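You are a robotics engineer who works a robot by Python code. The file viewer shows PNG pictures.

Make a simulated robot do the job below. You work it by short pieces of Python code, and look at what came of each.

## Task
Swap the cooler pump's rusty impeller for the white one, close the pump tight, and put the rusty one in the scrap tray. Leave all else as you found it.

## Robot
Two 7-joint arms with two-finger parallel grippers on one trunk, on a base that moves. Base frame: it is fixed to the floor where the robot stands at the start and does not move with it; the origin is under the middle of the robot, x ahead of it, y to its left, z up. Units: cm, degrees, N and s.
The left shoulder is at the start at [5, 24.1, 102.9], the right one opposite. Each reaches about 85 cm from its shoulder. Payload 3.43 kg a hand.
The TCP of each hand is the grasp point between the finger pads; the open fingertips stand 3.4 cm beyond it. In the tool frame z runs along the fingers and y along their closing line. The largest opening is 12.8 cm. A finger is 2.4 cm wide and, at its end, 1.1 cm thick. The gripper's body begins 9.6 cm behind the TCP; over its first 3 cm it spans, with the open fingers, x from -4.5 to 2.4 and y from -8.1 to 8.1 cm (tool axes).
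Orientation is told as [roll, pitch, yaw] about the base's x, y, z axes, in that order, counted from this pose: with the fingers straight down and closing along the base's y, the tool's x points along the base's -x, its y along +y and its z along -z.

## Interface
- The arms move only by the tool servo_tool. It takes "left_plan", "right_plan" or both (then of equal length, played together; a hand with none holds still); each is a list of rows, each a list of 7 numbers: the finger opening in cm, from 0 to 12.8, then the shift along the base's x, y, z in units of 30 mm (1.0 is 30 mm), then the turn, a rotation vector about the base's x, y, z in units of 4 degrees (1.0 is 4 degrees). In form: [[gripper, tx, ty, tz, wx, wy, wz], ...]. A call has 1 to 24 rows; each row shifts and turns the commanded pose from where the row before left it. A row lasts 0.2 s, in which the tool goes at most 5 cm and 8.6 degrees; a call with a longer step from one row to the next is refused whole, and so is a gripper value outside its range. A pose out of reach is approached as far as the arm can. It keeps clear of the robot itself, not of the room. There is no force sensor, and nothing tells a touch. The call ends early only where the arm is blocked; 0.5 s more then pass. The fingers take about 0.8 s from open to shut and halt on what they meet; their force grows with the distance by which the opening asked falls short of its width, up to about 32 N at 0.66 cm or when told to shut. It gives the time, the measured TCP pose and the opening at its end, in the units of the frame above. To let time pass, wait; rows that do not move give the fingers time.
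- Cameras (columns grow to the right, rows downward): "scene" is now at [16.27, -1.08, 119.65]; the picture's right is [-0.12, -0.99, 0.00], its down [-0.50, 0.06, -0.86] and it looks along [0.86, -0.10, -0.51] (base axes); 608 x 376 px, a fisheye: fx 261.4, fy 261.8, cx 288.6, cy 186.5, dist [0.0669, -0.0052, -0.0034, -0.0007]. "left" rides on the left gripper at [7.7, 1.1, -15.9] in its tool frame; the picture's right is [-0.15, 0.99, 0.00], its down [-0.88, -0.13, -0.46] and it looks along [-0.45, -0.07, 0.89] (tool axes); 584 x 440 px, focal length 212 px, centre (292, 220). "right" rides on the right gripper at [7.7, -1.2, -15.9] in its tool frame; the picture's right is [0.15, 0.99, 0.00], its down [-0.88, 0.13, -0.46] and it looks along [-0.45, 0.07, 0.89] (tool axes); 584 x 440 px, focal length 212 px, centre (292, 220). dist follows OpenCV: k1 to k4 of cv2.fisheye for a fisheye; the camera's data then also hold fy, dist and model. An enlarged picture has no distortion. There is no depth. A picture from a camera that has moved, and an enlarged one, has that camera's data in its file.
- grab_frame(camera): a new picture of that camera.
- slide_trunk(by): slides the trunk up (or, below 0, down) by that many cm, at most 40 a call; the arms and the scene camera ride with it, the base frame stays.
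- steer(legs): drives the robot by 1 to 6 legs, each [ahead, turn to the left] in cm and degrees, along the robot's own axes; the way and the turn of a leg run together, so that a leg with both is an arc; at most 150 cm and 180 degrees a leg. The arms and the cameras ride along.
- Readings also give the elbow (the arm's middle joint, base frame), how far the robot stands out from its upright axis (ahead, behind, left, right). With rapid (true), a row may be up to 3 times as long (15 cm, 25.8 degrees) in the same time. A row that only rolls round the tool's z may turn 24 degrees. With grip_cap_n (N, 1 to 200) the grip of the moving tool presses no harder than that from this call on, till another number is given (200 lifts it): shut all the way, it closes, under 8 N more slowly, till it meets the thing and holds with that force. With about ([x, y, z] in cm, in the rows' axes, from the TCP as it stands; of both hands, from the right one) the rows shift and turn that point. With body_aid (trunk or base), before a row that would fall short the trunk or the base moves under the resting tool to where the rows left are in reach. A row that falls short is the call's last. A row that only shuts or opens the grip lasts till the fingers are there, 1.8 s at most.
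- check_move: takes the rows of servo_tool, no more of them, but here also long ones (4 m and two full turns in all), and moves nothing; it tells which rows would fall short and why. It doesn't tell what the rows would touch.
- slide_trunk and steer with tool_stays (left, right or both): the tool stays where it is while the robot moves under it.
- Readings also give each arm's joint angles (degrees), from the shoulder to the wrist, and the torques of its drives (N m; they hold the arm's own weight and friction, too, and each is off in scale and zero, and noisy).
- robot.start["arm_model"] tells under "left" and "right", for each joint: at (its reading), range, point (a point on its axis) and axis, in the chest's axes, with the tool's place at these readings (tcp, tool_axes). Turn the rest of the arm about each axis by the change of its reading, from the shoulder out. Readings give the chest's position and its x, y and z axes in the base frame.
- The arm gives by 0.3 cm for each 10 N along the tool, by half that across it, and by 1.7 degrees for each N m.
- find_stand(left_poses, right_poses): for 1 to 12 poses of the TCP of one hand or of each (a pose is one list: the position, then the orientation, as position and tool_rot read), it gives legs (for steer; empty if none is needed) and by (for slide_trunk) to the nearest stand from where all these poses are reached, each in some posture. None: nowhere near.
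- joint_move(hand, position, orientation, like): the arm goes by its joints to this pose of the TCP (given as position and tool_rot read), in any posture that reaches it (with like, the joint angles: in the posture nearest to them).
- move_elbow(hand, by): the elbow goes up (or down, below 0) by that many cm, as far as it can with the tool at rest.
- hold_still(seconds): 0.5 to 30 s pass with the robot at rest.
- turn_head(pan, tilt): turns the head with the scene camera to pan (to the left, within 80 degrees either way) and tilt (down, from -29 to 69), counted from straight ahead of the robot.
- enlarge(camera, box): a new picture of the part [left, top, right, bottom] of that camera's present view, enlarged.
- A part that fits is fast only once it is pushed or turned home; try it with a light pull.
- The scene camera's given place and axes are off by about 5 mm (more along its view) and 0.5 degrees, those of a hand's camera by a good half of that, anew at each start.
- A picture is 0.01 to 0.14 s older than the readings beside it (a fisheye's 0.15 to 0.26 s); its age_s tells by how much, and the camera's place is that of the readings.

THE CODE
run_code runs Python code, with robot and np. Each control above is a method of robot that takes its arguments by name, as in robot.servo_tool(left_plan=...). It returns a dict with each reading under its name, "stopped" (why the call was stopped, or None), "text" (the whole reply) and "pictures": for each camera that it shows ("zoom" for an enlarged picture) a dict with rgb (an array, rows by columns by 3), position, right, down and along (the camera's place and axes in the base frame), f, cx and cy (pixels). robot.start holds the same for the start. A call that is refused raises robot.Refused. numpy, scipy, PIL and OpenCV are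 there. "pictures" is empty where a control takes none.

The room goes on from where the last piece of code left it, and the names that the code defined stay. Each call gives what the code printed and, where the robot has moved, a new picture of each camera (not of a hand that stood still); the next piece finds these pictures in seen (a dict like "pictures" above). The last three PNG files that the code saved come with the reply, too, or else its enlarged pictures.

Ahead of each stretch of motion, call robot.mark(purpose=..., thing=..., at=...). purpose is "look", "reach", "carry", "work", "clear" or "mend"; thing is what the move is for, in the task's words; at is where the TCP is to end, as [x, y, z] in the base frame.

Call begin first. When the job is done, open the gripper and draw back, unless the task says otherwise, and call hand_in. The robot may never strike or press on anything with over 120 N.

Request:
begin()

```text
The code runs in /workdir/runs/start0.
time_s: 0.0
left_position: [43.47, 7.2, 100.24]
left_tool_rot: [0.0, -0.1, 0.1]
left_opening: 12.79
left_joint angles: [121.7, 21.3, -94.3, 87.1, 119.2, -98.7, 66.9]
left_joint torques: [13.97, 0.67, 5.65, -2.75, 0.08, 0.1, 0.0]
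left_elbow: [30.29, 33.51, 118.47]
right_position: [31.36, -20.07, 100.91]
right_tool_rot: [0.0, -0.1, 0.0]
right_opening: 12.78
right_joint angles: [-16.4, 137.6, 48.7, 119.3, -39.9, 85.1, -125.2]
right_joint torques: [5.63, 2.1, 5.43, -3.92, -0.04, -0.06, 0.02]
right_elbow: [12.96, -43.99, 125.29]
trunk travel left (down, up): [-20.0, 20.1]
robot x, y, heading: [0.17, 0.29, -0.0]
stands out: [48.0, 28.0, 39.6, 51.0]
chest position: [-0.04, -0.04, 102.81]
chest axes: [[1.0, 0.0, 0.0], [0.0, 1.0, 0.0], [0.0, 0.0, 1.0]]
head pan, tilt: [-6.6, 30.5]
at 0 s; pictures: scene, right, left
```

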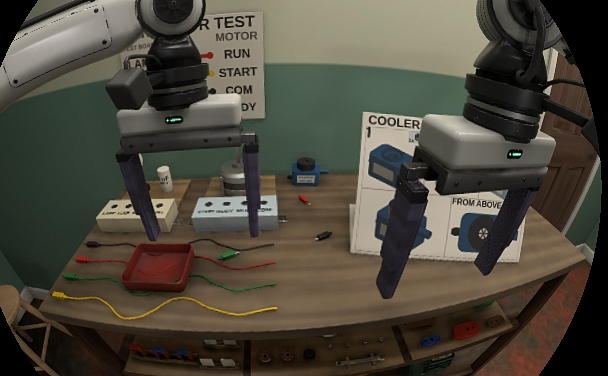

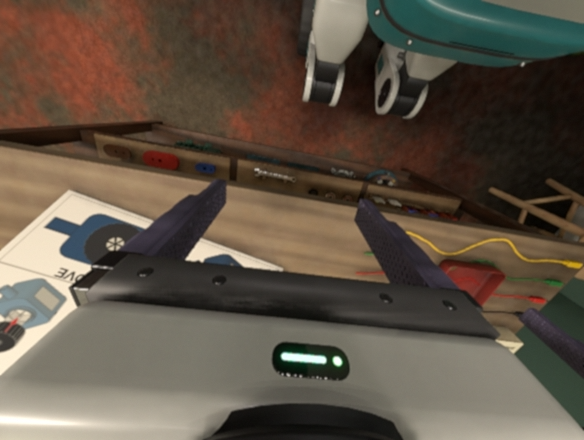

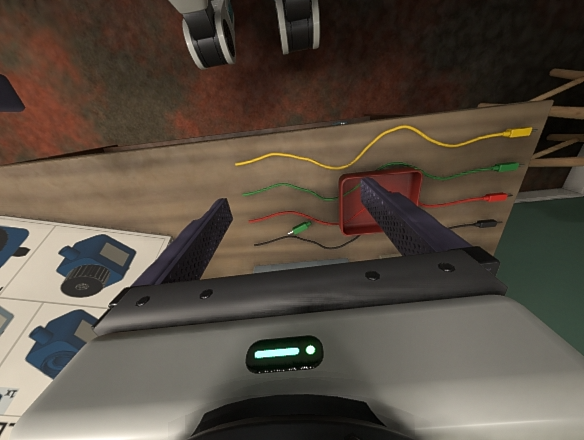

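```python
import numpy as np, cv2
from PIL import Image
print(robot.start.keys())
for k,v in robot.start['pictures'].items():
    print(k,{a:(b if a!='rgb' else b.shape) for a,b in v.items()})
print(robot.start['arm_model'])
r=robot.enlarge(camera='scene',box=[340,100,540,270])
r=robot.enlarge(camera='scene',box=[270,140,350,250])
r=robot.enlarge(camera='scene',box=[80,140,300,320])
print(r['text'])
```

```text
dict_keys(['stopped', 'text', 'time_s', 'left_position', 'left_tool_rot', 'left_opening', 'left_joint angles', 'left_joint torques', 'left_elbow', 'right_position', 'right_tool_rot', 'right_opening', 'right_joint angles', 'right_joint torques', 'right_elbow', 'trunk travel left (down, up)', 'robot x, y, heading', 'stands out', 'chest position', 'chest axes', 'head pan, tilt', 'pictures', 'arm_model'])
scene {'position': array([ 16.27,  -1.08, 119.65]), 'right': array([-0.1156, -0.9933,  0.    ]), 'down': array([-0.504 ,  0.0587, -0.8617]), 'along': array([ 0.8559, -0.0996, -0.5074]), 'f': 261.4, 'cx': 288.6, 'cy': 186.5, 'fy': 261.8, 'dist': array([ 0.0669, -0.0052, -0.0034, -0.0007]), 'model': 'fisheye', 'age_s': 0.221, 'rgb': (376, 608, 3)}
right {'position': array([ 23.76, -21.34, 116.51]), 'right': array([-1.453e-01,  9.894e-01,  5.000e-04]), 'down': array([0.8809, 0.1292, 0.4554]), 'along': array([ 0.4505,  0.0667, -0.8903]), 'f': 211.6, 'cx': 292.0, 'cy': 220.0, 'age_s': 0.034, 'rgb': (440, 584, 3)}
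left {'position': array([ 35.92,   8.1 , 115.99]), 'right': array([1.471e-01, 9.892e-01, 8.000e-04]), 'down': array([ 0.8802, -0.1312,  0.456 ]), 'along': array([ 0.4512, -0.0664, -0.89  ]), 'f': 211.6, 'cx': 292.0, 'cy': 220.0, 'age_s': 0.044, 'rgb': (440, 584, 3)}
{'left': {'at': [121.67, 21.31, -94.35, 87.06, 119.18, -98.66, 66.88], 'range': [[-66.0, 170.0], [-23.0, 147.0], [-147.0, 147.0], [2.0, 144.0], [-164.0, 164.0], [-115.0, 115.0], [-172.0, 172.0]], 'point': [[5.0, 17.68, 0.0], [5.0, 24.12, 0.0], [12.37, 27.49, 4.55], [30.28, 33.52, 15.42], [35.55, 25.62, 17.83], [43.48, 7.07, 20.9], [43.48, 7.07, 15.4]], 'axis': [[0.0, -1.0, 0.0], [-0.5251, 0.0, 0.8511], [-0.7929, -0.3634, -0.4892], [0.5001, 0.0706, -0.8631], [-0.3884, 0.9091, -0.1506], [-0.9196, -0.3929, 0.0], [-0.0001, 0.0, 1.0]], 'slides': [False, False, False, False, False, False, False], 'tcp': [43.48, 7.07, -2.7], 'tool_axes': [[-1.0, -0.0002, -0.0001], [-0.0002, 1.0, 0.0], [0.0001, 0.0, -1.0]]}, 'right': {'at': [-16.36, 137.6, 48.7, 119.31, -39.91, 85.07, -125.16], 'range': [[-66.0, 170.0], [-23.0, 147.0], [-147.0, 147.0], [2.0, 144.0], [-164.0, 164.0], [-115.0, 115.0], [-172.0, 172.0]], 'point': [[5.0, -17.67, 0.0], [5.0, -24.11, 0.0], [6.93, -30.39, 6.59], [13.0, -43.91, 22.57], [19.64, -36.73, 23.28], [31.37, -20.13, 21.54], [31.37, -20.12, 16.04]], 'axis': [[0.0, -1.0, 0.0], [-0.9595, 0.0, 0.2817], [0.208, -0.6743, 0.7086], [-0.5955, 0.4874, 0.6386], [0.5748, 0.8138, -0.0852], [-0.8169, 0.5768, -0.0009], [0.0011, 0.0001, -1.0]], 'slides': [False, False, False, False, False, False, False], 'tcp': [31.39, -20.12, -2.06], 'tool_axes': [[-1.0, 0.0012, -0.0011], [0.0012, 1.0, 0.0001], [0.0011, 0.0001, -1.0]]}}
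2.09 times; it has an f, cx and cy of its own
at 0 s; pictures: 002_zoom.png, 003_zoom.png, 004_zoom.png
```

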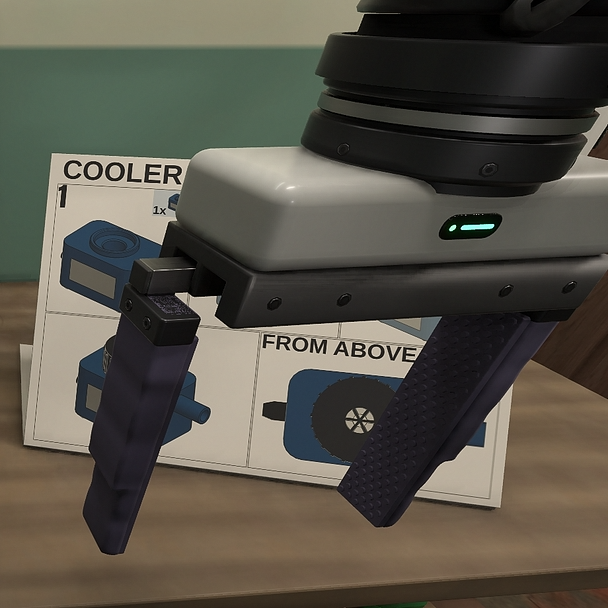

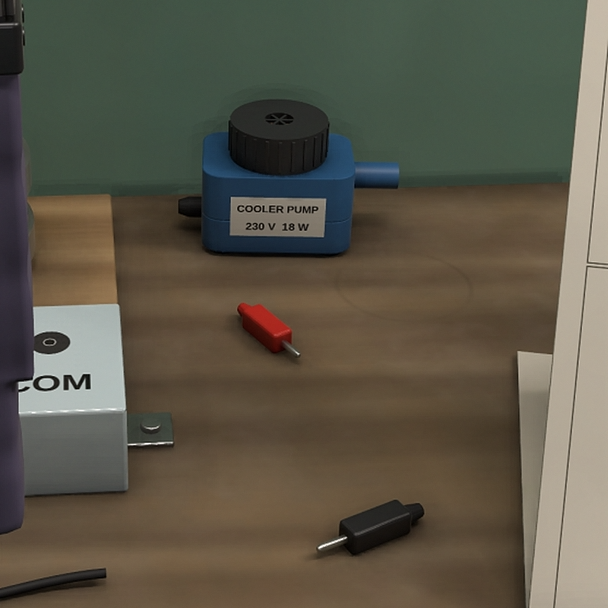

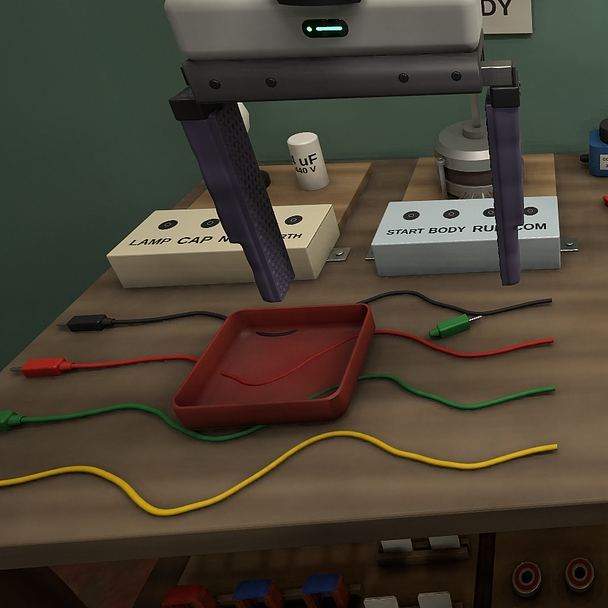

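```python
r=robot.enlarge(camera='left',box=[0,200,200,440])
r=robot.enlarge(camera='right',box=[0,170,200,370])
r=robot.enlarge(camera='scene',box=[220,280,420,376])
```

```text
at 0 s; pictures: 005_zoom.png, 006_zoom.png, 007_zoom.png
```

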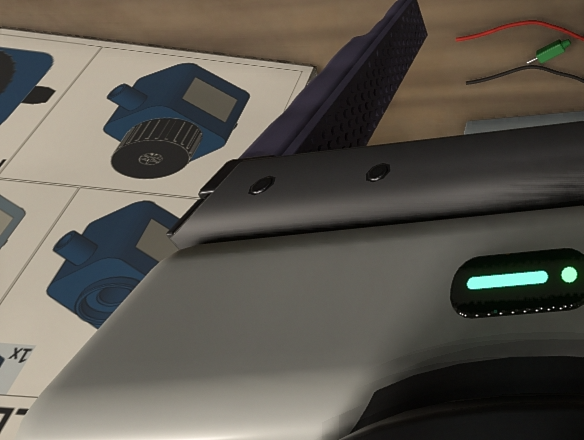

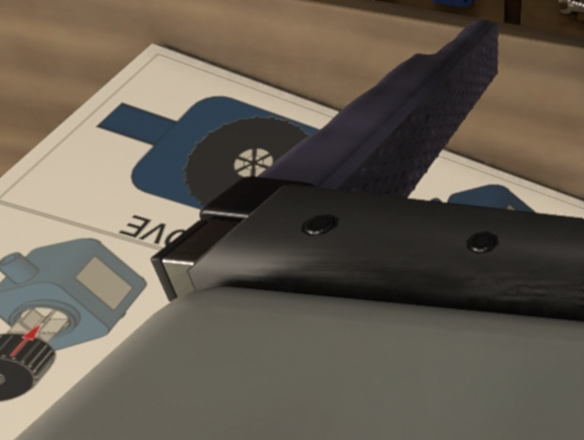

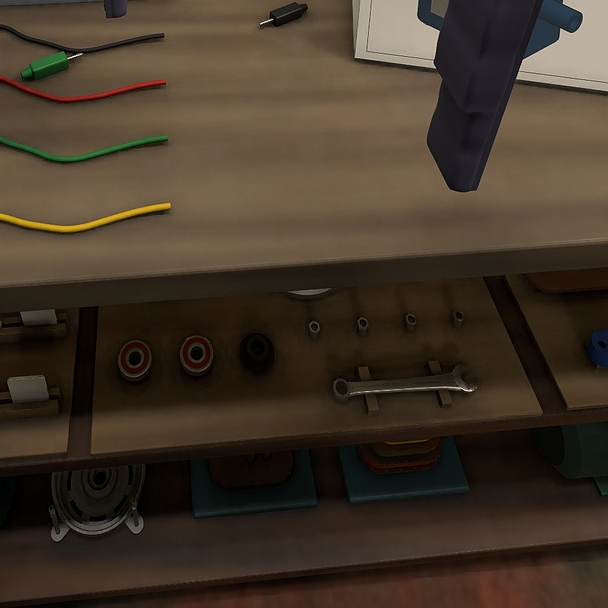

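```python
def ray(p,u,v):
    if p.get('model')=='fisheye':
        K=np.array([[p['f'],0,p['cx']],[0,p['fy'],p['cy']],[0,0,1]])
        x=(u-p['cx'])/p['f']; y=(v-p['cy'])/p['fy']
        rd=np.hypot(x,y); th=rd; k=p['dist']
        for i in range(30):
            th=rd/(1+k[0]*th**2+k[1]*th**4+k[2]*th**6+k[3]*th**8)
        d=np.array([np.sin(th)*x/max(rd,1e-9),np.sin(th)*y/max(rd,1e-9),np.cos(th)])
    else:
        d=np.array([(u-p['cx'])/p['f'],(v-p['cy'])/p['f'],1.0])
    w=d[0]*np.array(p['right'])+d[1]*np.array(p['down'])+d[2]*np.array(p['along'])
    return np.array(p['position'],float),w/np.linalg.norm(w)
def proj(p,X):
    d=np.array(X,float)-p['position']
    c=np.array([d@p['right'],d@p['down'],d@p['along']])
    if p.get('model')=='fisheye':
        r=np.hypot(c[0],c[1]); th=np.arctan2(r,c[2]); k=p['dist']
        rd=th*(1+k[0]*th**2+k[1]*th**4+k[2]*th**6+k[3]*th**8)
        return np.array([p['cx']+p['f']*rd*c[0]/r,p['cy']+p['fy']*rd*c[1]/r])
    return np.array([p['cx']+p['f']*c[0]/c[2],p['cy']+p['f']*c[1]/c[2]])
def onz(p,u,v,z):
    o,d=ray(p,u,v); return o+d*(z-o[2])/d[2]
def tri(*obs):
    A=np.zeros((3,3));b=np.zeros(3);R=[]
    for p,u,v in obs:
        o,d=ray(p,u,v); M=np.eye(3)-np.outer(d,d); A+=M;b+=M@o;R.append((o,M))
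    X=np.linalg.solve(A,b)
    return X.round(2),[round(float(np.linalg.norm(M@(X-o))),2) for o,M in R]
np.set_printoptions(precision=2,suppress=True)
S0=robot.start['pictures']
print(tri((S0['scene'],277,309),(S0['left'],235,164)))
print(tri((S0['scene'],275,283),(S0['left'],243,195)))
print(tri((S0['scene'],274,244),(S0['left'],255,245)))
print(tri((S0['scene'],58,295),(S0['left'],519,132)))
z1=robot.enlarge(camera='scene',box=[285,150,335,200])['pictures']['zoom']
print({a:b for a,b in z1.items() if a!='rgb'})
z2=robot.enlarge(camera='scene',box=[200,140,280,220])['pictures']['zoom']
z3=robot.enlarge(camera='scene',box=[295,320,355,376])['pictures']['zoom']
```

```text
(array([42.13, -2.25, 80.23]), [0.21, 0.21])
(array([47.58, -2.28, 80.59]), [0.13, 0.13])
(array([58.55, -2.79, 80.25]), [0.0, 0.0])
(array([43.78, 42.53, 80.96]), [0.26, 0.26])
{'position': array([ 16.27,  -1.08, 119.65]), 'right': array([-0.12, -0.99,  0.  ]), 'down': array([-0.5 ,  0.06, -0.86]), 'along': array([ 0.86, -0.1 , -0.51]), 'f': 2268.1, 'cx': 115.6, 'cy': 404.8, 'age_s': 0.221}
at 0 s; pictures: 008_zoom.png, 009_zoom.png, 010_zoom.png
```

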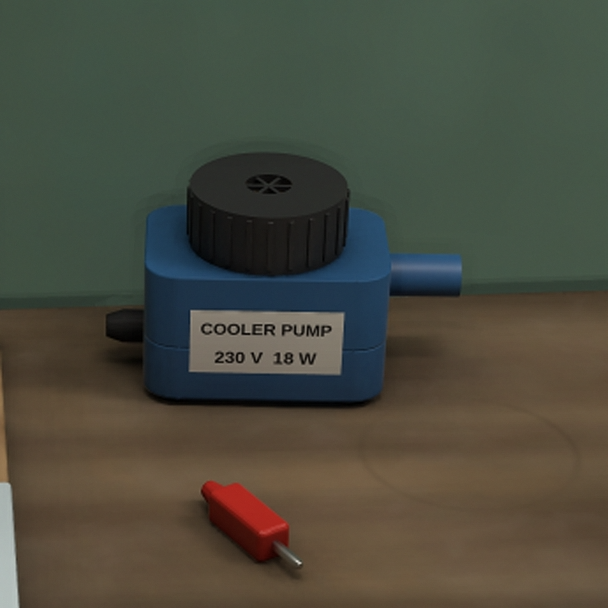

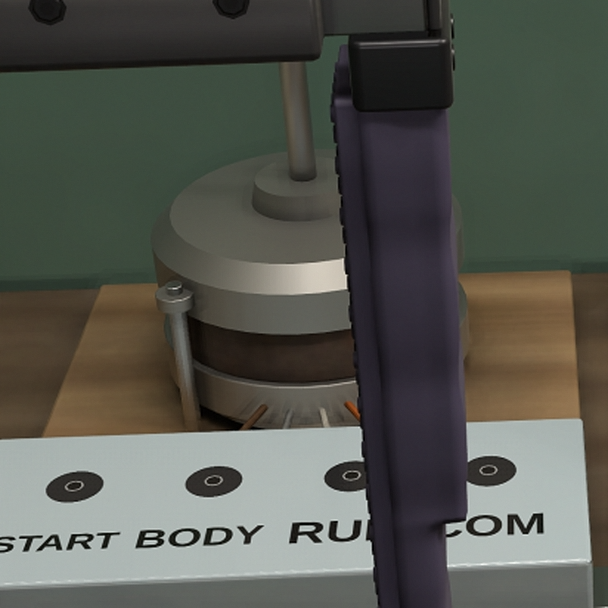

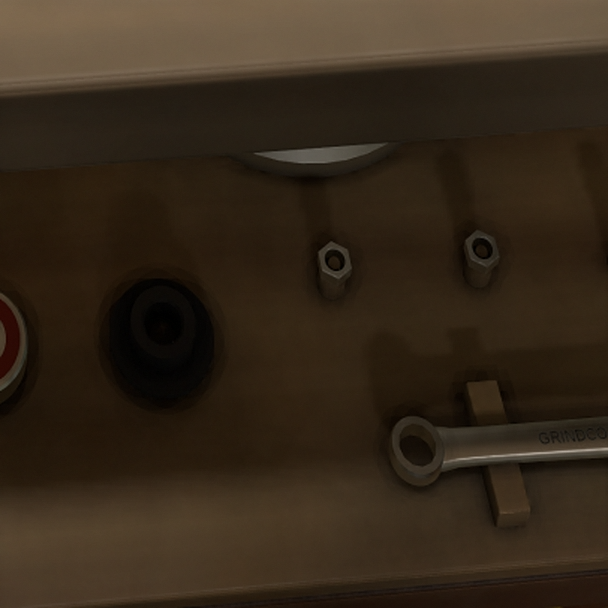

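```python
for uv in [(150,400),(380,403),(265,404),(30,312),(600,298)]:
    print(uv,onz(z1,*uv,80))
s=S0['scene']
for n,uv in dict(boardBL=(349,252),boardBR=(519,263),boardbackL=(351,205),tableFL=(48,311),tableFR=(585,258),tableF=(300,335),tableBL=(105,172),tableBR=(530,200),trayFL=(122,287),trayFR=(187,291),trayBL=(137,247),trayBR=(193,247),red=(305,200),black=(324,236),boxR=(277,231)).items():
    print(n,onz(s,*uv,80))
z=robot.enlarge(camera='scene',box=[480,150,600,280])
z=robot.enlarge(camera='scene',box=[100,140,200,240])
z=robot.enlarge(camera='scene',box=[400,290,520,376])
```

```text
(150, 400) [ 83.34 -10.08  80.  ]
(380, 403) [ 82.22 -17.94  80.  ]
(265, 404) [ 82.61 -13.99  80.  ]
(30, 312) [90.25 -6.5  80.  ]
(600, 298) [ 88.89 -27.79  80.  ]
boardBL [ 54.2  -18.53  80.  ]
boardBR [ 41.15 -59.28  80.  ]
boardbackL [ 71.4  -24.51  80.  ]
tableFL [40.22 44.38 80.  ]
tableFR [ 34.32 -86.92  80.  ]
tableF [36.68 -5.28 80.  ]
tableBL [102.4   60.68  80.  ]
tableBR [ 63.99 -92.4   80.  ]
trayFL [47.83 28.68 80.  ]
trayFR [47.04 14.53 80.  ]
trayBL [59.74 29.33 80.  ]
trayBR [59.27 15.35 80.  ]
red [ 75.37 -12.5   80.  ]
black [ 60.08 -14.33  80.  ]
boxR [63.16 -3.81 80.  ]
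at 0 s; pictures: 011_zoom.png, 012_zoom.png, 013_zoom.png
```

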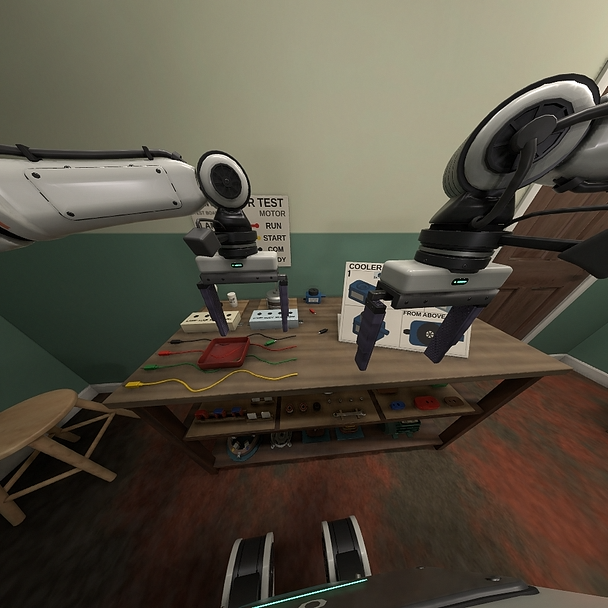

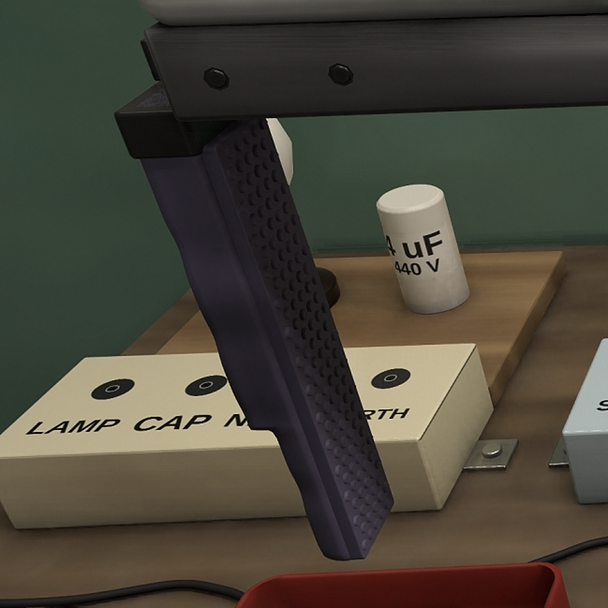

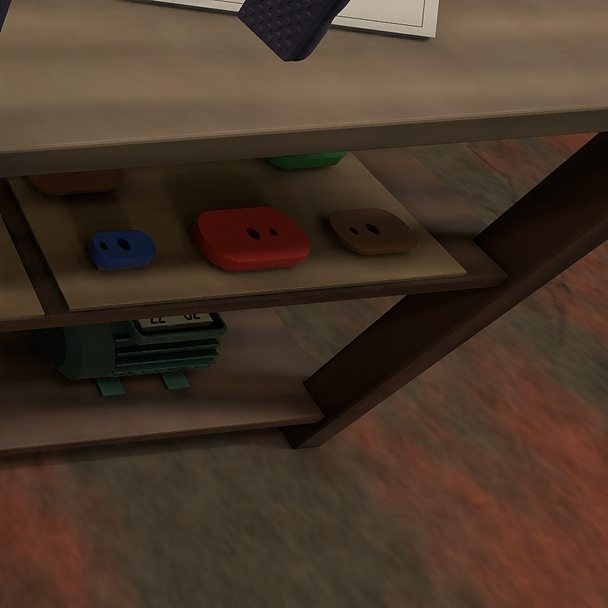

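```python
zb=robot.enlarge(camera='scene',box=[340,100,540,270])['pictures']['zoom']
BL=onz(zb,22,444,80.2);BR=onz(zb,501,506,80.2)
e=(BR-BL)/np.linalg.norm(BR-BL)
o,d=ray(zb,51,153); t=((BL-o)@e)/(d@e); TL=o+t*d
print(BL,BR,np.linalg.norm(BR-BL),TL,np.linalg.norm(TL-BL),TL+BR-BL)
print(tri((zb,22,444),(S0['left'],171,236)),tri((zb,501,506),(S0['right'],72,191)))
def rows_lin(g,dp,rv=(0,0,0),n=None):
    dp=np.array(dp,float);rv=np.array(rv,float)
    if n is None: n=int(max(1,np.ceil(np.linalg.norm(dp)/3.5),np.ceil(np.linalg.norm(rv)/7)))
    return [[g,*(dp/3/n),*(rv/4/n)] for i in range(n)]
print(robot.check_move(right_plan=rows_lin(12.8,[22,-15,24]))['text'])
```

```text
[ 53.89 -18.55  80.2 ] [ 41.41 -59.22  80.2 ] 42.5440684864038 [ 67.   -22.57 106.57] 29.71836266549138 [ 54.52 -63.25 106.57]
(array([ 53.97, -18.63,  80.21]), [0.09, 0.09]) (array([ 41.07, -57.47,  81.39]), [0.39, 0.39])
right hand would fall short: row 7, 8, 9, 10, 11 (row 7: joint 2, 6 at its end (1 is at the shoulder); short by 0.8 cm and 0.0 degrees; the last pose is in reach with the trunk moved by 20.0 cm; with body_aid the robot looks for a place from which the rows are in reach)
at 0 s; pictures: scene, 014_zoom.png
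```

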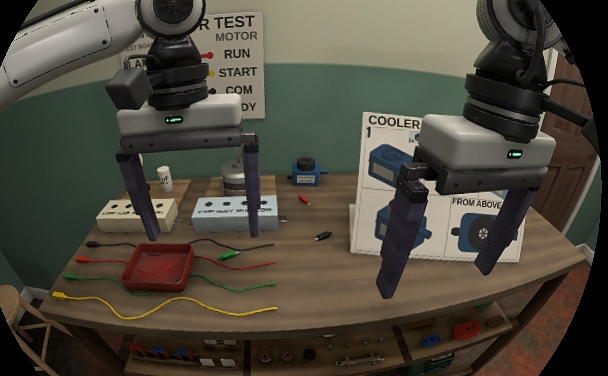

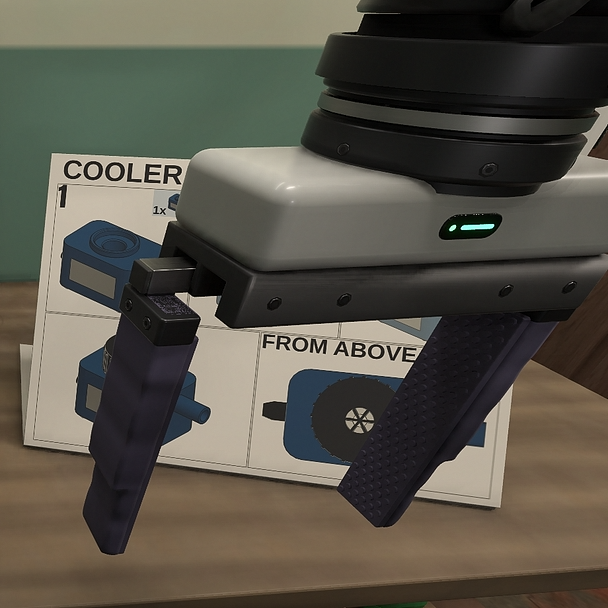

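```python
robot.mark(purpose='look',thing='white impeller and the pump instructions',at=[31.4,-20.1,120.4])
r=robot.slide_trunk(by=19.5)
print(r['text'])
```

```text
time_s: 3.0
left_position: [43.53, 7.13, 119.56]
left_tool_rot: [0.0, -0.1, 0.2]
left_opening: 12.79
left_joint angles: [121.5, 21.4, -94.2, 87.2, 119.1, -98.7, 67.0]
left_joint torques: [14.37, 0.21, 5.93, -2.88, 0.12, -0.03, -0.04]
left_elbow: [30.38, 33.47, 137.58]
right_position: [31.42, -20.08, 120.3]
right_tool_rot: [0.0, 0.0, 0.0]
right_opening: 12.78
right_joint angles: [-16.6, 137.5, 48.8, 119.4, -40.1, 85.0, -125.1]
right_joint torques: [6.02, 2.02, 5.8, -4.24, 0.09, 0.05, -0.03]
right_elbow: [13.07, -44.05, 144.88]
trunk travel left (down, up): [-39.5, 0.6]
robot x, y, heading: [0.17, 0.29, -0.0]
stands out: [48.0, 28.0, 39.7, 51.1]
chest position: [-0.04, -0.03, 122.29]
chest axes: [[1.0, 0.0, -0.0001], [0.0, 1.0, 0.0], [0.0001, 0.0, 1.0]]
head pan, tilt: [-6.6, 30.5]
at 3 s; pictures: scene, right, left
```

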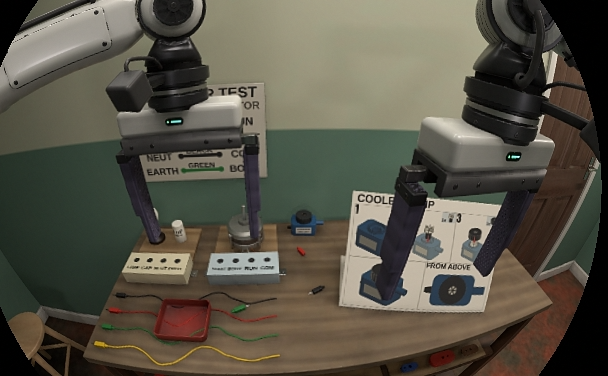

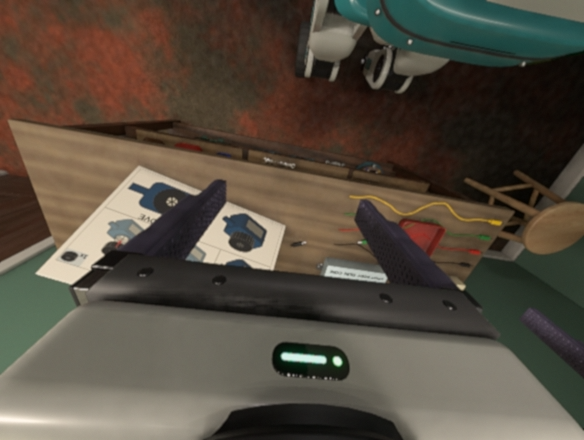

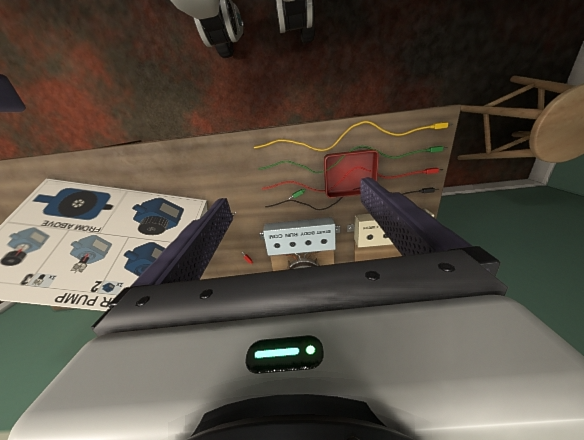

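```python
S1=dict(seen)
zp=robot.enlarge(camera='scene',box=[280,198,330,248])['pictures']['zoom']
zb2=robot.enlarge(camera='scene',box=[405,185,505,285])['pictures']['zoom']
zb3=robot.enlarge(camera='left',box=[0,175,200,325])['pictures']['zoom']
```

```text
at 3 s; pictures: 019_zoom.png, 020_zoom.png, 021_zoom.png
```

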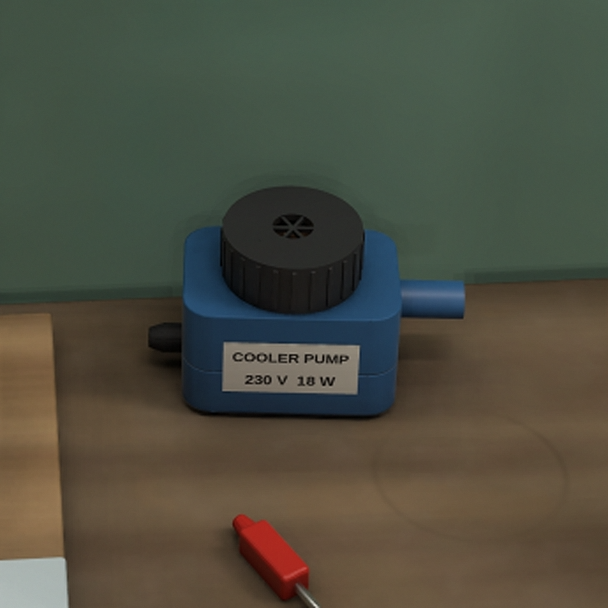

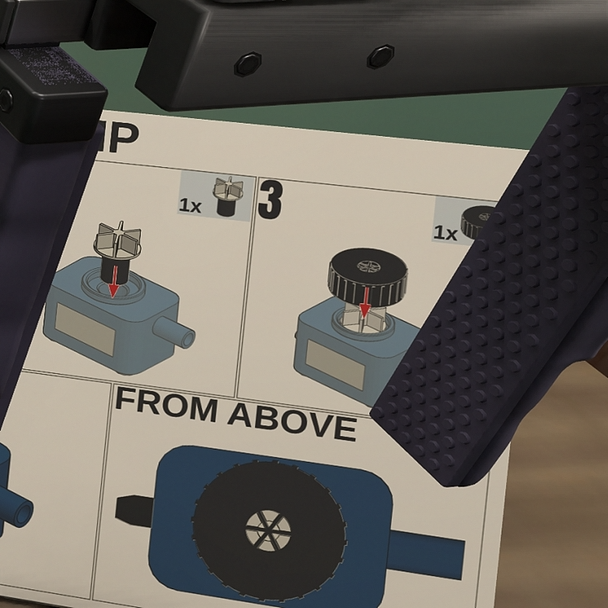

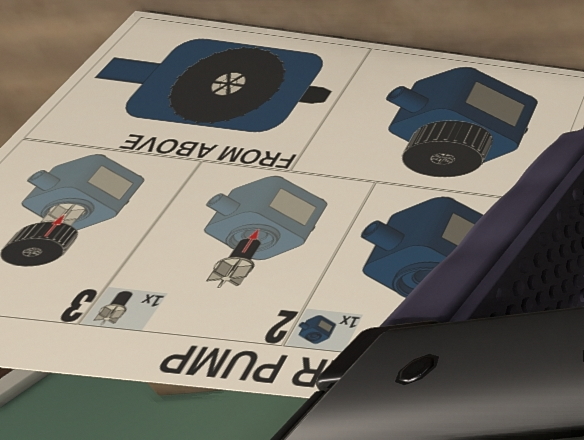

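```python
a=robot.enlarge(camera='scene',box=[408,212,452,262])
a=robot.enlarge(camera='scene',box=[448,215,492,265])
a=robot.enlarge(camera='scene',box=[420,258,490,315])
print(tri((z1,269,184),(zp,293,226)), tri((z1,190,310),(zp,224,342)),tri((z1,344,312),(zp,360,344)),tri((z1,461,275),(zp,464,299)))
for dp in ([22,-15,2],[26,-15,0],[24,-18,2]):
    print(robot.check_move(right_plan=rows_lin(12.8,dp))['text'])
```

```text
(array([ 85.18, -14.3 ,  87.12]), [0.03, 0.03]) (array([ 82.62, -11.31,  83.83]), [0.01, 0.01]) (array([ 81.95, -16.41,  83.8 ]), [0.01, 0.01]) (array([ 84.15, -20.96,  83.79]), [0.02, 0.02])
every row is in reach
every row is in reach
every row is in reach
at 3 s; pictures: scene, 022_zoom.png, 023_zoom.png, 024_zoom.png
```

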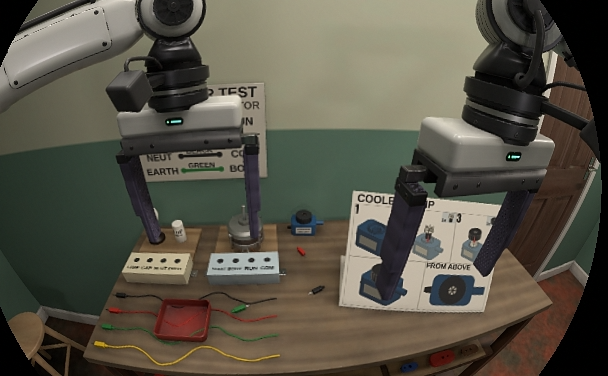

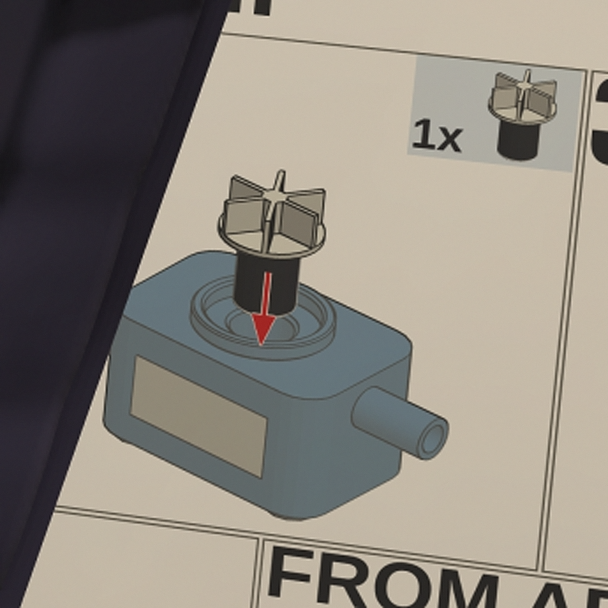

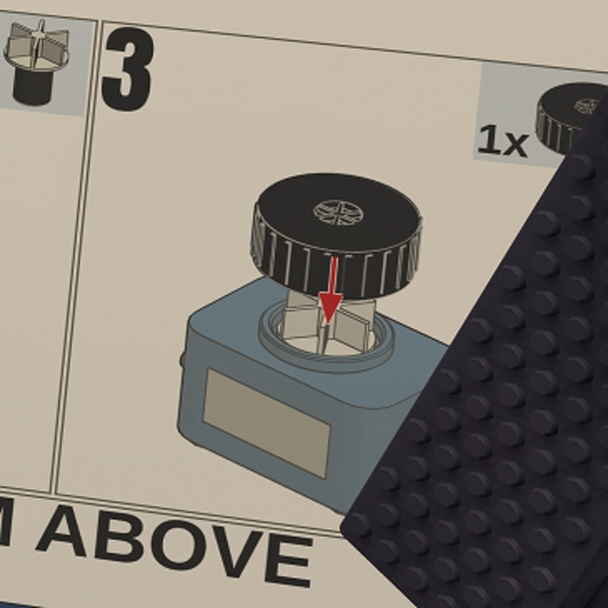

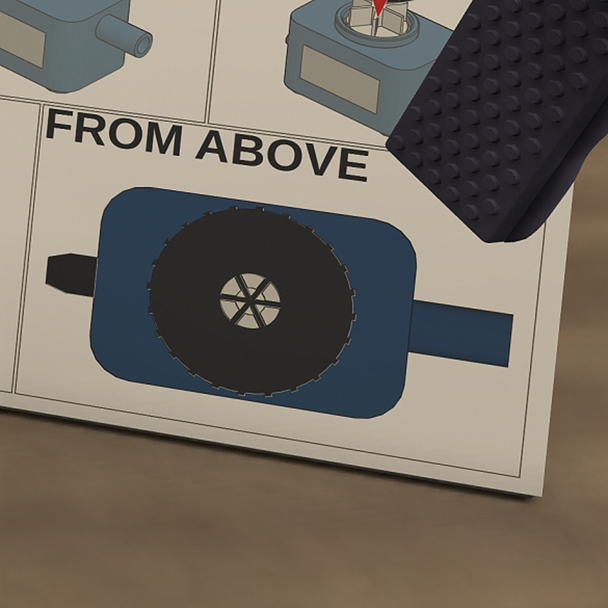

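```python
rows=rows_lin(12.8,[28,-17,0])
print(robot.check_move(right_plan=rows)['text'])
robot.mark(purpose='look',thing='white impeller',at=[59.4,-37.1,120.3])
r=robot.servo_tool(right_plan=rows)
print(r['text'])
```

```text
right hand would fall short: row 10 (row 10: joint 1, 2 at its end (1 is at the shoulder); short by 1.9 cm and 0.0 degrees; another posture of the arm reaches the last pose; with body_aid the robot looks for a place from which the rows are in reach)
time_s: 5.6
left_position: [43.5, 7.1, 119.6]
left_tool_rot: [0.0, -0.1, 0.1]
left_opening: 12.79
left_joint angles: [121.4, 21.4, -94.3, 87.4, 118.9, -98.4, 67.1]
left_joint torques: [13.44, 0.99, 5.8, -2.9, 0.11, 0.04, -0.02]
left_elbow: [30.03, 33.54, 137.88]
right_position: [57.77, -36.4, 120.32]
right_tool_rot: [-0.2, -0.1, 0.0]
right_opening: 12.78
right_joint angles: [-67.1, 146.6, 87.4, 43.4, -84.2, 110.7, -169.4]
right_joint torques: [12.94, 1.08, 5.48, -0.17, 0.03, -0.15, 0.07]
right_elbow: [29.98, -39.63, 133.05]
right hand out of reach, approached as far as the arm can: row 10 (row 10: joint 1, 2 at its end (1 is at the shoulder); short by 1.7 cm and 0.0 degrees)
right joints allow a turn about the tool's z of: [340.0, 0.0]
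trunk travel left (down, up): [-39.5, 0.6]
robot x, y, heading: [0.17, 0.29, -0.0]
stands out: [62.3, 28.0, 39.7, 45.3]
chest position: [0.04, 0.09, 122.57]
chest axes: [[1.0, 0.0, 0.0], [0.0, 1.0, 0.0001], [0.0, -0.0001, 1.0]]
head pan, tilt: [-6.6, 30.5]
at 6 s; pictures: scene, right
```

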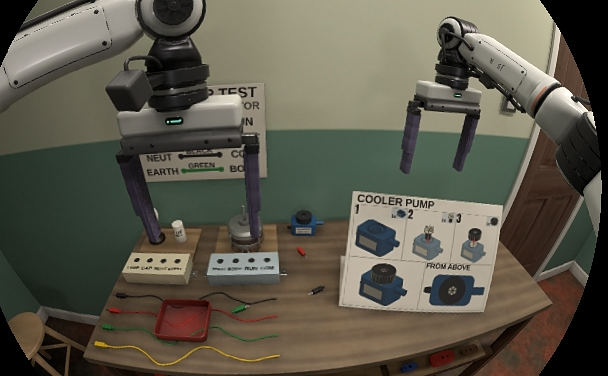

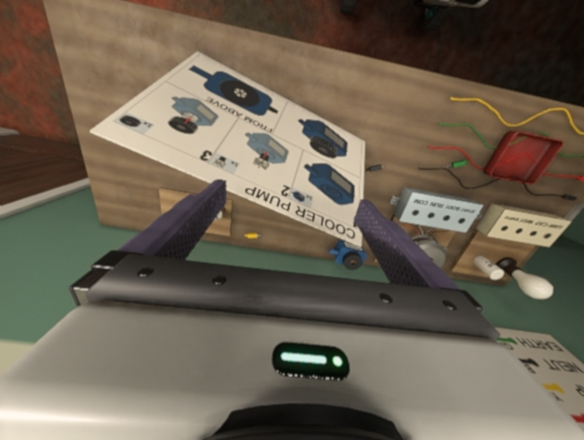

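```python
S2=dict(seen)
zw=robot.enlarge(camera='right',box=[150,165,280,263])['pictures']['zoom']
zq=robot.enlarge(camera='right',box=[310,225,390,285])['pictures']['zoom']
zb4=robot.enlarge(camera='scene',box=[345,185,505,320])['pictures']['zoom']
for uv in [(160,188),(160,232),(231,237),(228,216),(251,236),(348,256),(100,225),(45,0)]:
    print(uv,onz(S2['right'],*uv,81))
```

```text
(160, 188) [ 73.81 -70.54  81.  ]
(160, 232) [ 88.13 -72.44  81.  ]
(231, 237) [ 86.72 -51.17  81.  ]
(228, 216) [ 79.64 -52.14  81.  ]
(251, 236) [ 85.46 -45.14  81.  ]
(348, 256) [ 88.36 -13.95  81.  ]
(100, 225) [ 88.29 -89.8   81.  ]
(45, 0) [ 38.39 -87.19  81.  ]
at 6 s; pictures: 032_zoom.png, 033_zoom.png, 034_zoom.png
```

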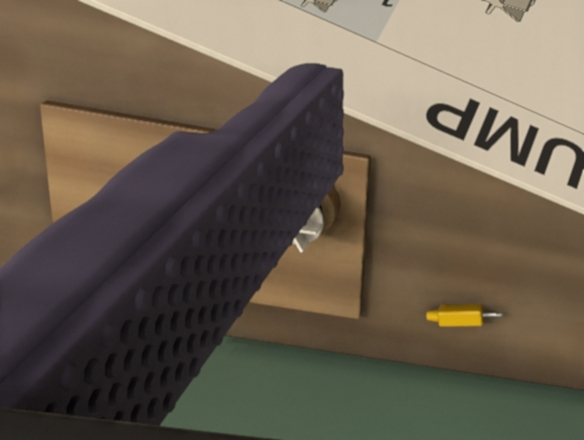

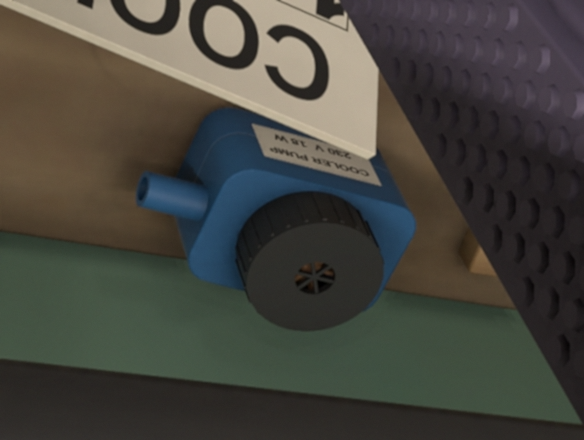

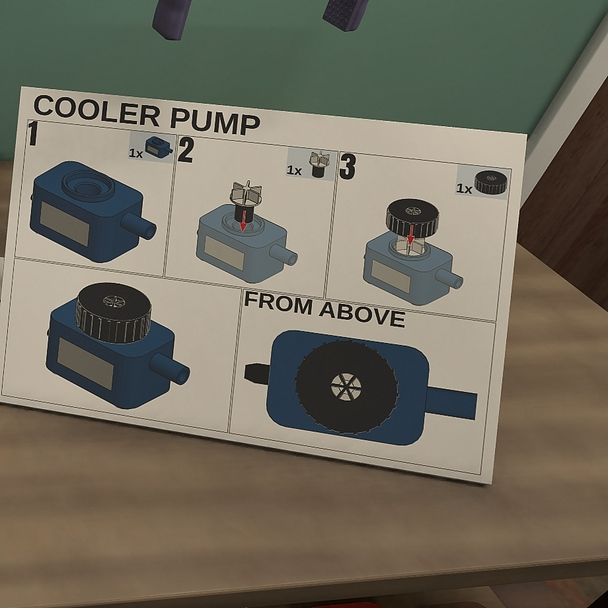

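```python
def save(p,name,scale=2,box=None):
    im=Image.fromarray(p['rgb'])
    if box: im=im.crop(box)
    im=im.resize((int(im.width*scale),int(im.height*scale)),Image.BICUBIC); im.save(name)
zk=robot.enlarge(camera='left',box=[150,0,350,150])['pictures']['zoom']
zk2=robot.enlarge(camera='right',box=[300,0,520,165])['pictures']['zoom']
print(tri((S0['left'],210,68),(S0['right'],400,120)),tri((S0['left'],298,53),(S0['right'],400,120)))
print(tri((S0['left'],210,68),(S0['right'],322,105)))
print(tri((S1['left'],220,45),(S1['right'],322,80)),tri((S1['left'],292,29),(S1['right'],388,93)))
zk3=robot.enlarge(camera='scene',box=[480,150,600,280])['pictures']['zoom']
print({a:b for a,b in zk3.items() if a!='rgb'})
```

```text
(array([25.12, -3.21, 75.59]), [2.91, 2.91]) (array([21.6 , 12.05, 43.75]), [0.51, 0.51])
(array([ 21.21, -12.81,  43.7 ]), [0.61, 0.61])
(array([ 12.78, -12.38,  47.62]), [0.3, 0.3]) (array([13.05, 11.36, 49.43]), [0.08, 0.08])
{'position': array([ 16.27,  -1.08, 139.38]), 'right': array([-0.12, -0.99,  0.  ]), 'down': array([-0.5 ,  0.06, -0.86]), 'along': array([ 0.86, -0.1 , -0.51]), 'f': 141.8, 'cx': 303.8, 'cy': 303.8, 'age_s': 0.21}
at 6 s; pictures: 035_zoom.png, 036_zoom.png, 037_zoom.png
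```

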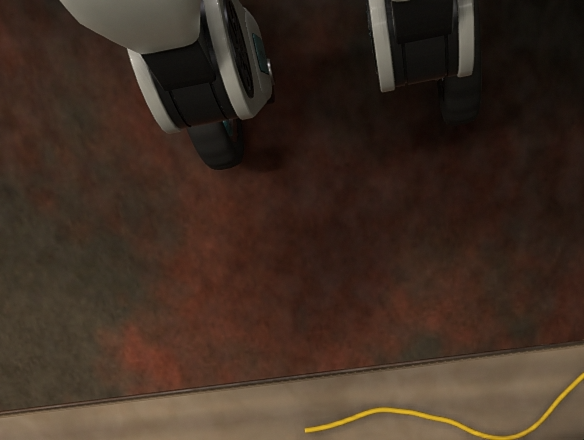

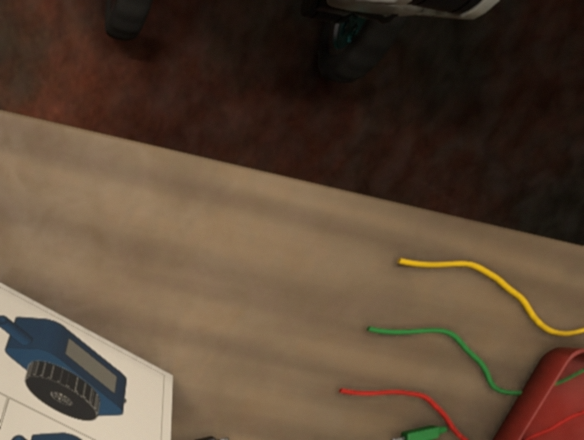

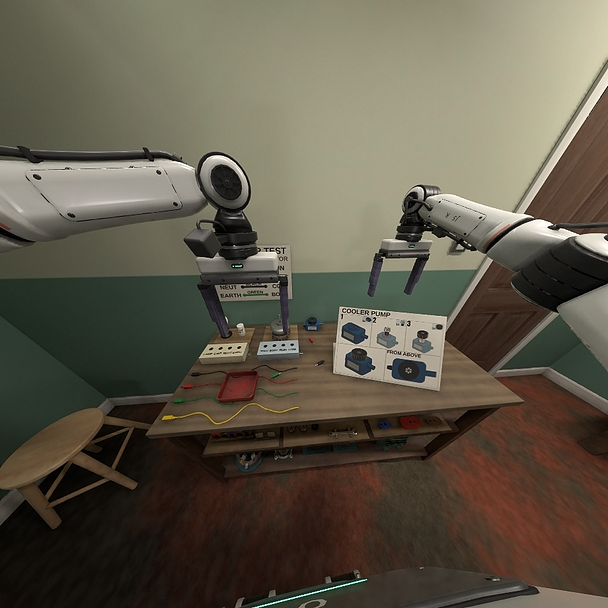

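```python
from scipy.spatial.transform import Rotation as Rot
from scipy.optimize import least_squares
AM=robot.start['arm_model']
R0=np.diag([-1.,1,-1])
def Rm(rpy): return Rot.from_euler('xyz',rpy,degrees=True).as_matrix()@R0
def rpy(R): return Rot.from_matrix(R@R0).as_euler('xyz',degrees=True)
def fk(h,q):
    m=AM[h];R=np.eye(3);t=np.zeros(3);pts=[]
    for i in range(7):
        p=np.array(m['point'][i]);a=np.array(m['axis'][i]);a=a/np.linalg.norm(a)
        pts.append(R@p+t)
        Ri=Rot.from_rotvec(a*np.radians(q[i]-m['at'][i])).as_matrix()
        t=R@(p-Ri@p)+t;R=R@Ri
    return R@np.array(m['tcp'])+t,R@np.array(m['tool_axes']).T,np.array(pts)
def chestT(b): 
    return np.array([b[0],b[1],b[3]]),Rot.from_euler('z',b[2],degrees=True).as_matrix()
def iks(h,P,R,b,n=40,seed=0):
    c,Rc=chestT(b);Pl=Rc.T@(np.array(P)-c);Rl=Rc.T@R
    rg=np.array(AM[h]['range']);rng=np.random.default_rng(seed);out=[]
    def f(q):
        p,Rr,_=fk(h,q);return np.r_[p-Pl,20*Rot.from_matrix(Rr@Rl.T).as_rotvec()]
    for k in range(n):
        q0=rng.uniform(rg[:,0]+5,rg[:,1]-5)
        s=least_squares(f,q0,bounds=(rg[:,0],rg[:,1]),max_nfev=60)
        if s.cost<1e-3:
            pts=fk(h,s.x)[2]@Rc.T+c
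            out.append((s.x,pts,min((s.x-rg[:,0]).min(),(rg[:,1]-s.x).min())))
    return sorted(out,key=lambda o:-o[2])
for h in ('left','right'):
    q=list(AM[h]['at']); 
    for e in (2,10,20,30,40,50):
        q[3]=e;pts=fk(h,q)[2];print(h,e,np.linalg.norm(pts[5]-pts[1]).round(1),end='; ')
    print()
print('foot',tri((S0['scene'],351,205),(S1['scene'],340.5,256)))
print('shelf',tri((S0['scene'],515,329),(S1['scene'],490,352)))
print('table corner',tri((S0['scene'],585,258),(S1['scene'],552,306)))
print('box top',tri((S0['scene'],277,196),(S1['scene'],279,253)),tri((S0['scene'],277,218),(S1['scene'],279,276)))
print('imp',[onz(zw,305,228,z) for z in (83,85,87)], onz(zw,368,156,81.5),onz(zw,360,317,81.5),onz(zw,42,103,81.5), onz(zw,228,337,80), onz(zw,584,390,80))
b=(19,0.3,0,122.4)
for name,h,P,o in [('pump','left',[81.6,-13.8,84.3],[0,-55,-7.5]),('imp','right',[79,-53.5,88],[0,-22,-28])]:
    s=iks(h,P,Rm(o),b,n=25)
    print(name,len(s))
    for q,pts,m in s[:5]: print(q.round(0),pts[3],pts[5],round(m))
```

```text
left 2 61.1; left 10 61.1; left 20 60.8; left 30 60.0; left 40 58.7; left 50 57.0; 
right 2 61.1; right 10 61.1; right 20 60.8; right 30 60.0; right 40 58.7; right 50 57.0; 
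foot (array([ 71.17, -24.08,  80.27]), [0.31, 0.31])
shelf (array([ 39.21, -91.03,  36.99]), [0.3, 0.3])
table corner (array([ 33.28, -84.28,  81.29]), [0.47, 0.47])
box top (array([70.3 , -4.54, 85.11]), [0.04, 0.04]) (array([62.17, -3.85, 84.57]), [0.0, 0.0])
imp [array([ 78.92, -54.41,  83.  ]), array([ 77.83, -53.77,  85.  ]), array([ 76.74, -53.14,  87.  ])] [ 74.15 -50.98  81.5 ] [ 85.93 -51.31  81.5 ] [ 73.61 -70.42  81.5 ] [ 89.94 -60.8   80.  ] [ 90.72 -35.64  80.  ]
pump 11
[ 56. -16. -88.  45.   2. -55.  83.] [ 48.4   13.94 106.28] [ 62.43 -11.28  97.84] 7
[ 59. -16. -93.  45.   5. -55.  86.] [ 48.96  13.93 107.16] [ 62.43 -11.28  97.84] 7
[ 53. -16. -81.  45.  -4. -55.  79.] [ 47.53  13.8  105.12] [ 62.43 -11.28  97.84] 7
[ 51. -17. -76.  45.  -8. -54.  76.] [ 46.88  13.61 104.38] [ 62.43 -11.28  97.84] 6
[  69.  -18. -115.   45. -157.   52.  -82.] [ 50.61  12.89 111.25] [ 62.43 -11.28  97.84] 5
imp 6
[ 44.  42. -20.  59.  37. -78.  21.] [ 41.75 -44.08 106.92] [ 71.2  -49.34 109.88] 37
[  85.   56. -108.   59.  -95.   51. -143.] [ 42.92 -48.35 120.07] [ 71.19 -49.36 109.88] 29
[  76.   57.  -91.   59. -103.   56. -144.] [ 42.17 -48.57 117.69] [ 71.19 -49.36 109.88] 28
[  94.    5.  127.   59. -100.  -43.  -37.] [ 54.75 -28.12 123.41] [ 71.21 -49.35 109.89] 20
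[  99.    9.  137.   59. -113.  -37.  -35.] [ 54.28 -30.04 125.53] [ 71.21 -49.35 109.89] 10
at 6 s; pictures: none, as the robot has not moved
```

```python
print('foot',tri((zk,218,168),(zk2,124,40)),tri((zk,460,122),(zk2,342,82)))
print(onz(zk,218,168,5),onz(zk,460,122,5))
print('edge',onz(zk,0,412,80),onz(zk,584,343,80),onz(zk2,0,110,80),onz(zk2,584,243,80), onz(S2['right'],45,0,80))
save(S0['right'],'a.png',2.5,(0,0,584,260))
save(S1['right'],'b.png',2.5,(0,0,584,260))
save(S0['scene'],'c.png',3,(60,270,560,376))
```

```text
foot (array([  9.18, -19.82,  12.18]), [0.46, 0.46]) (array([ 8.21, 19.57,  9.1 ]), [0.26, 0.26])
[  7.16 -21.6    5.  ] [ 7.05 19.87  5.  ]
edge [ 37.03 -27.67  80.  ] [38.94 21.41 80.  ] [ 37.19 -37.98  80.  ] [38.72 12.69 80.  ] [ 38.18 -88.09  80.  ]
at 6 s; pictures: a.png, b.png, c.png
```

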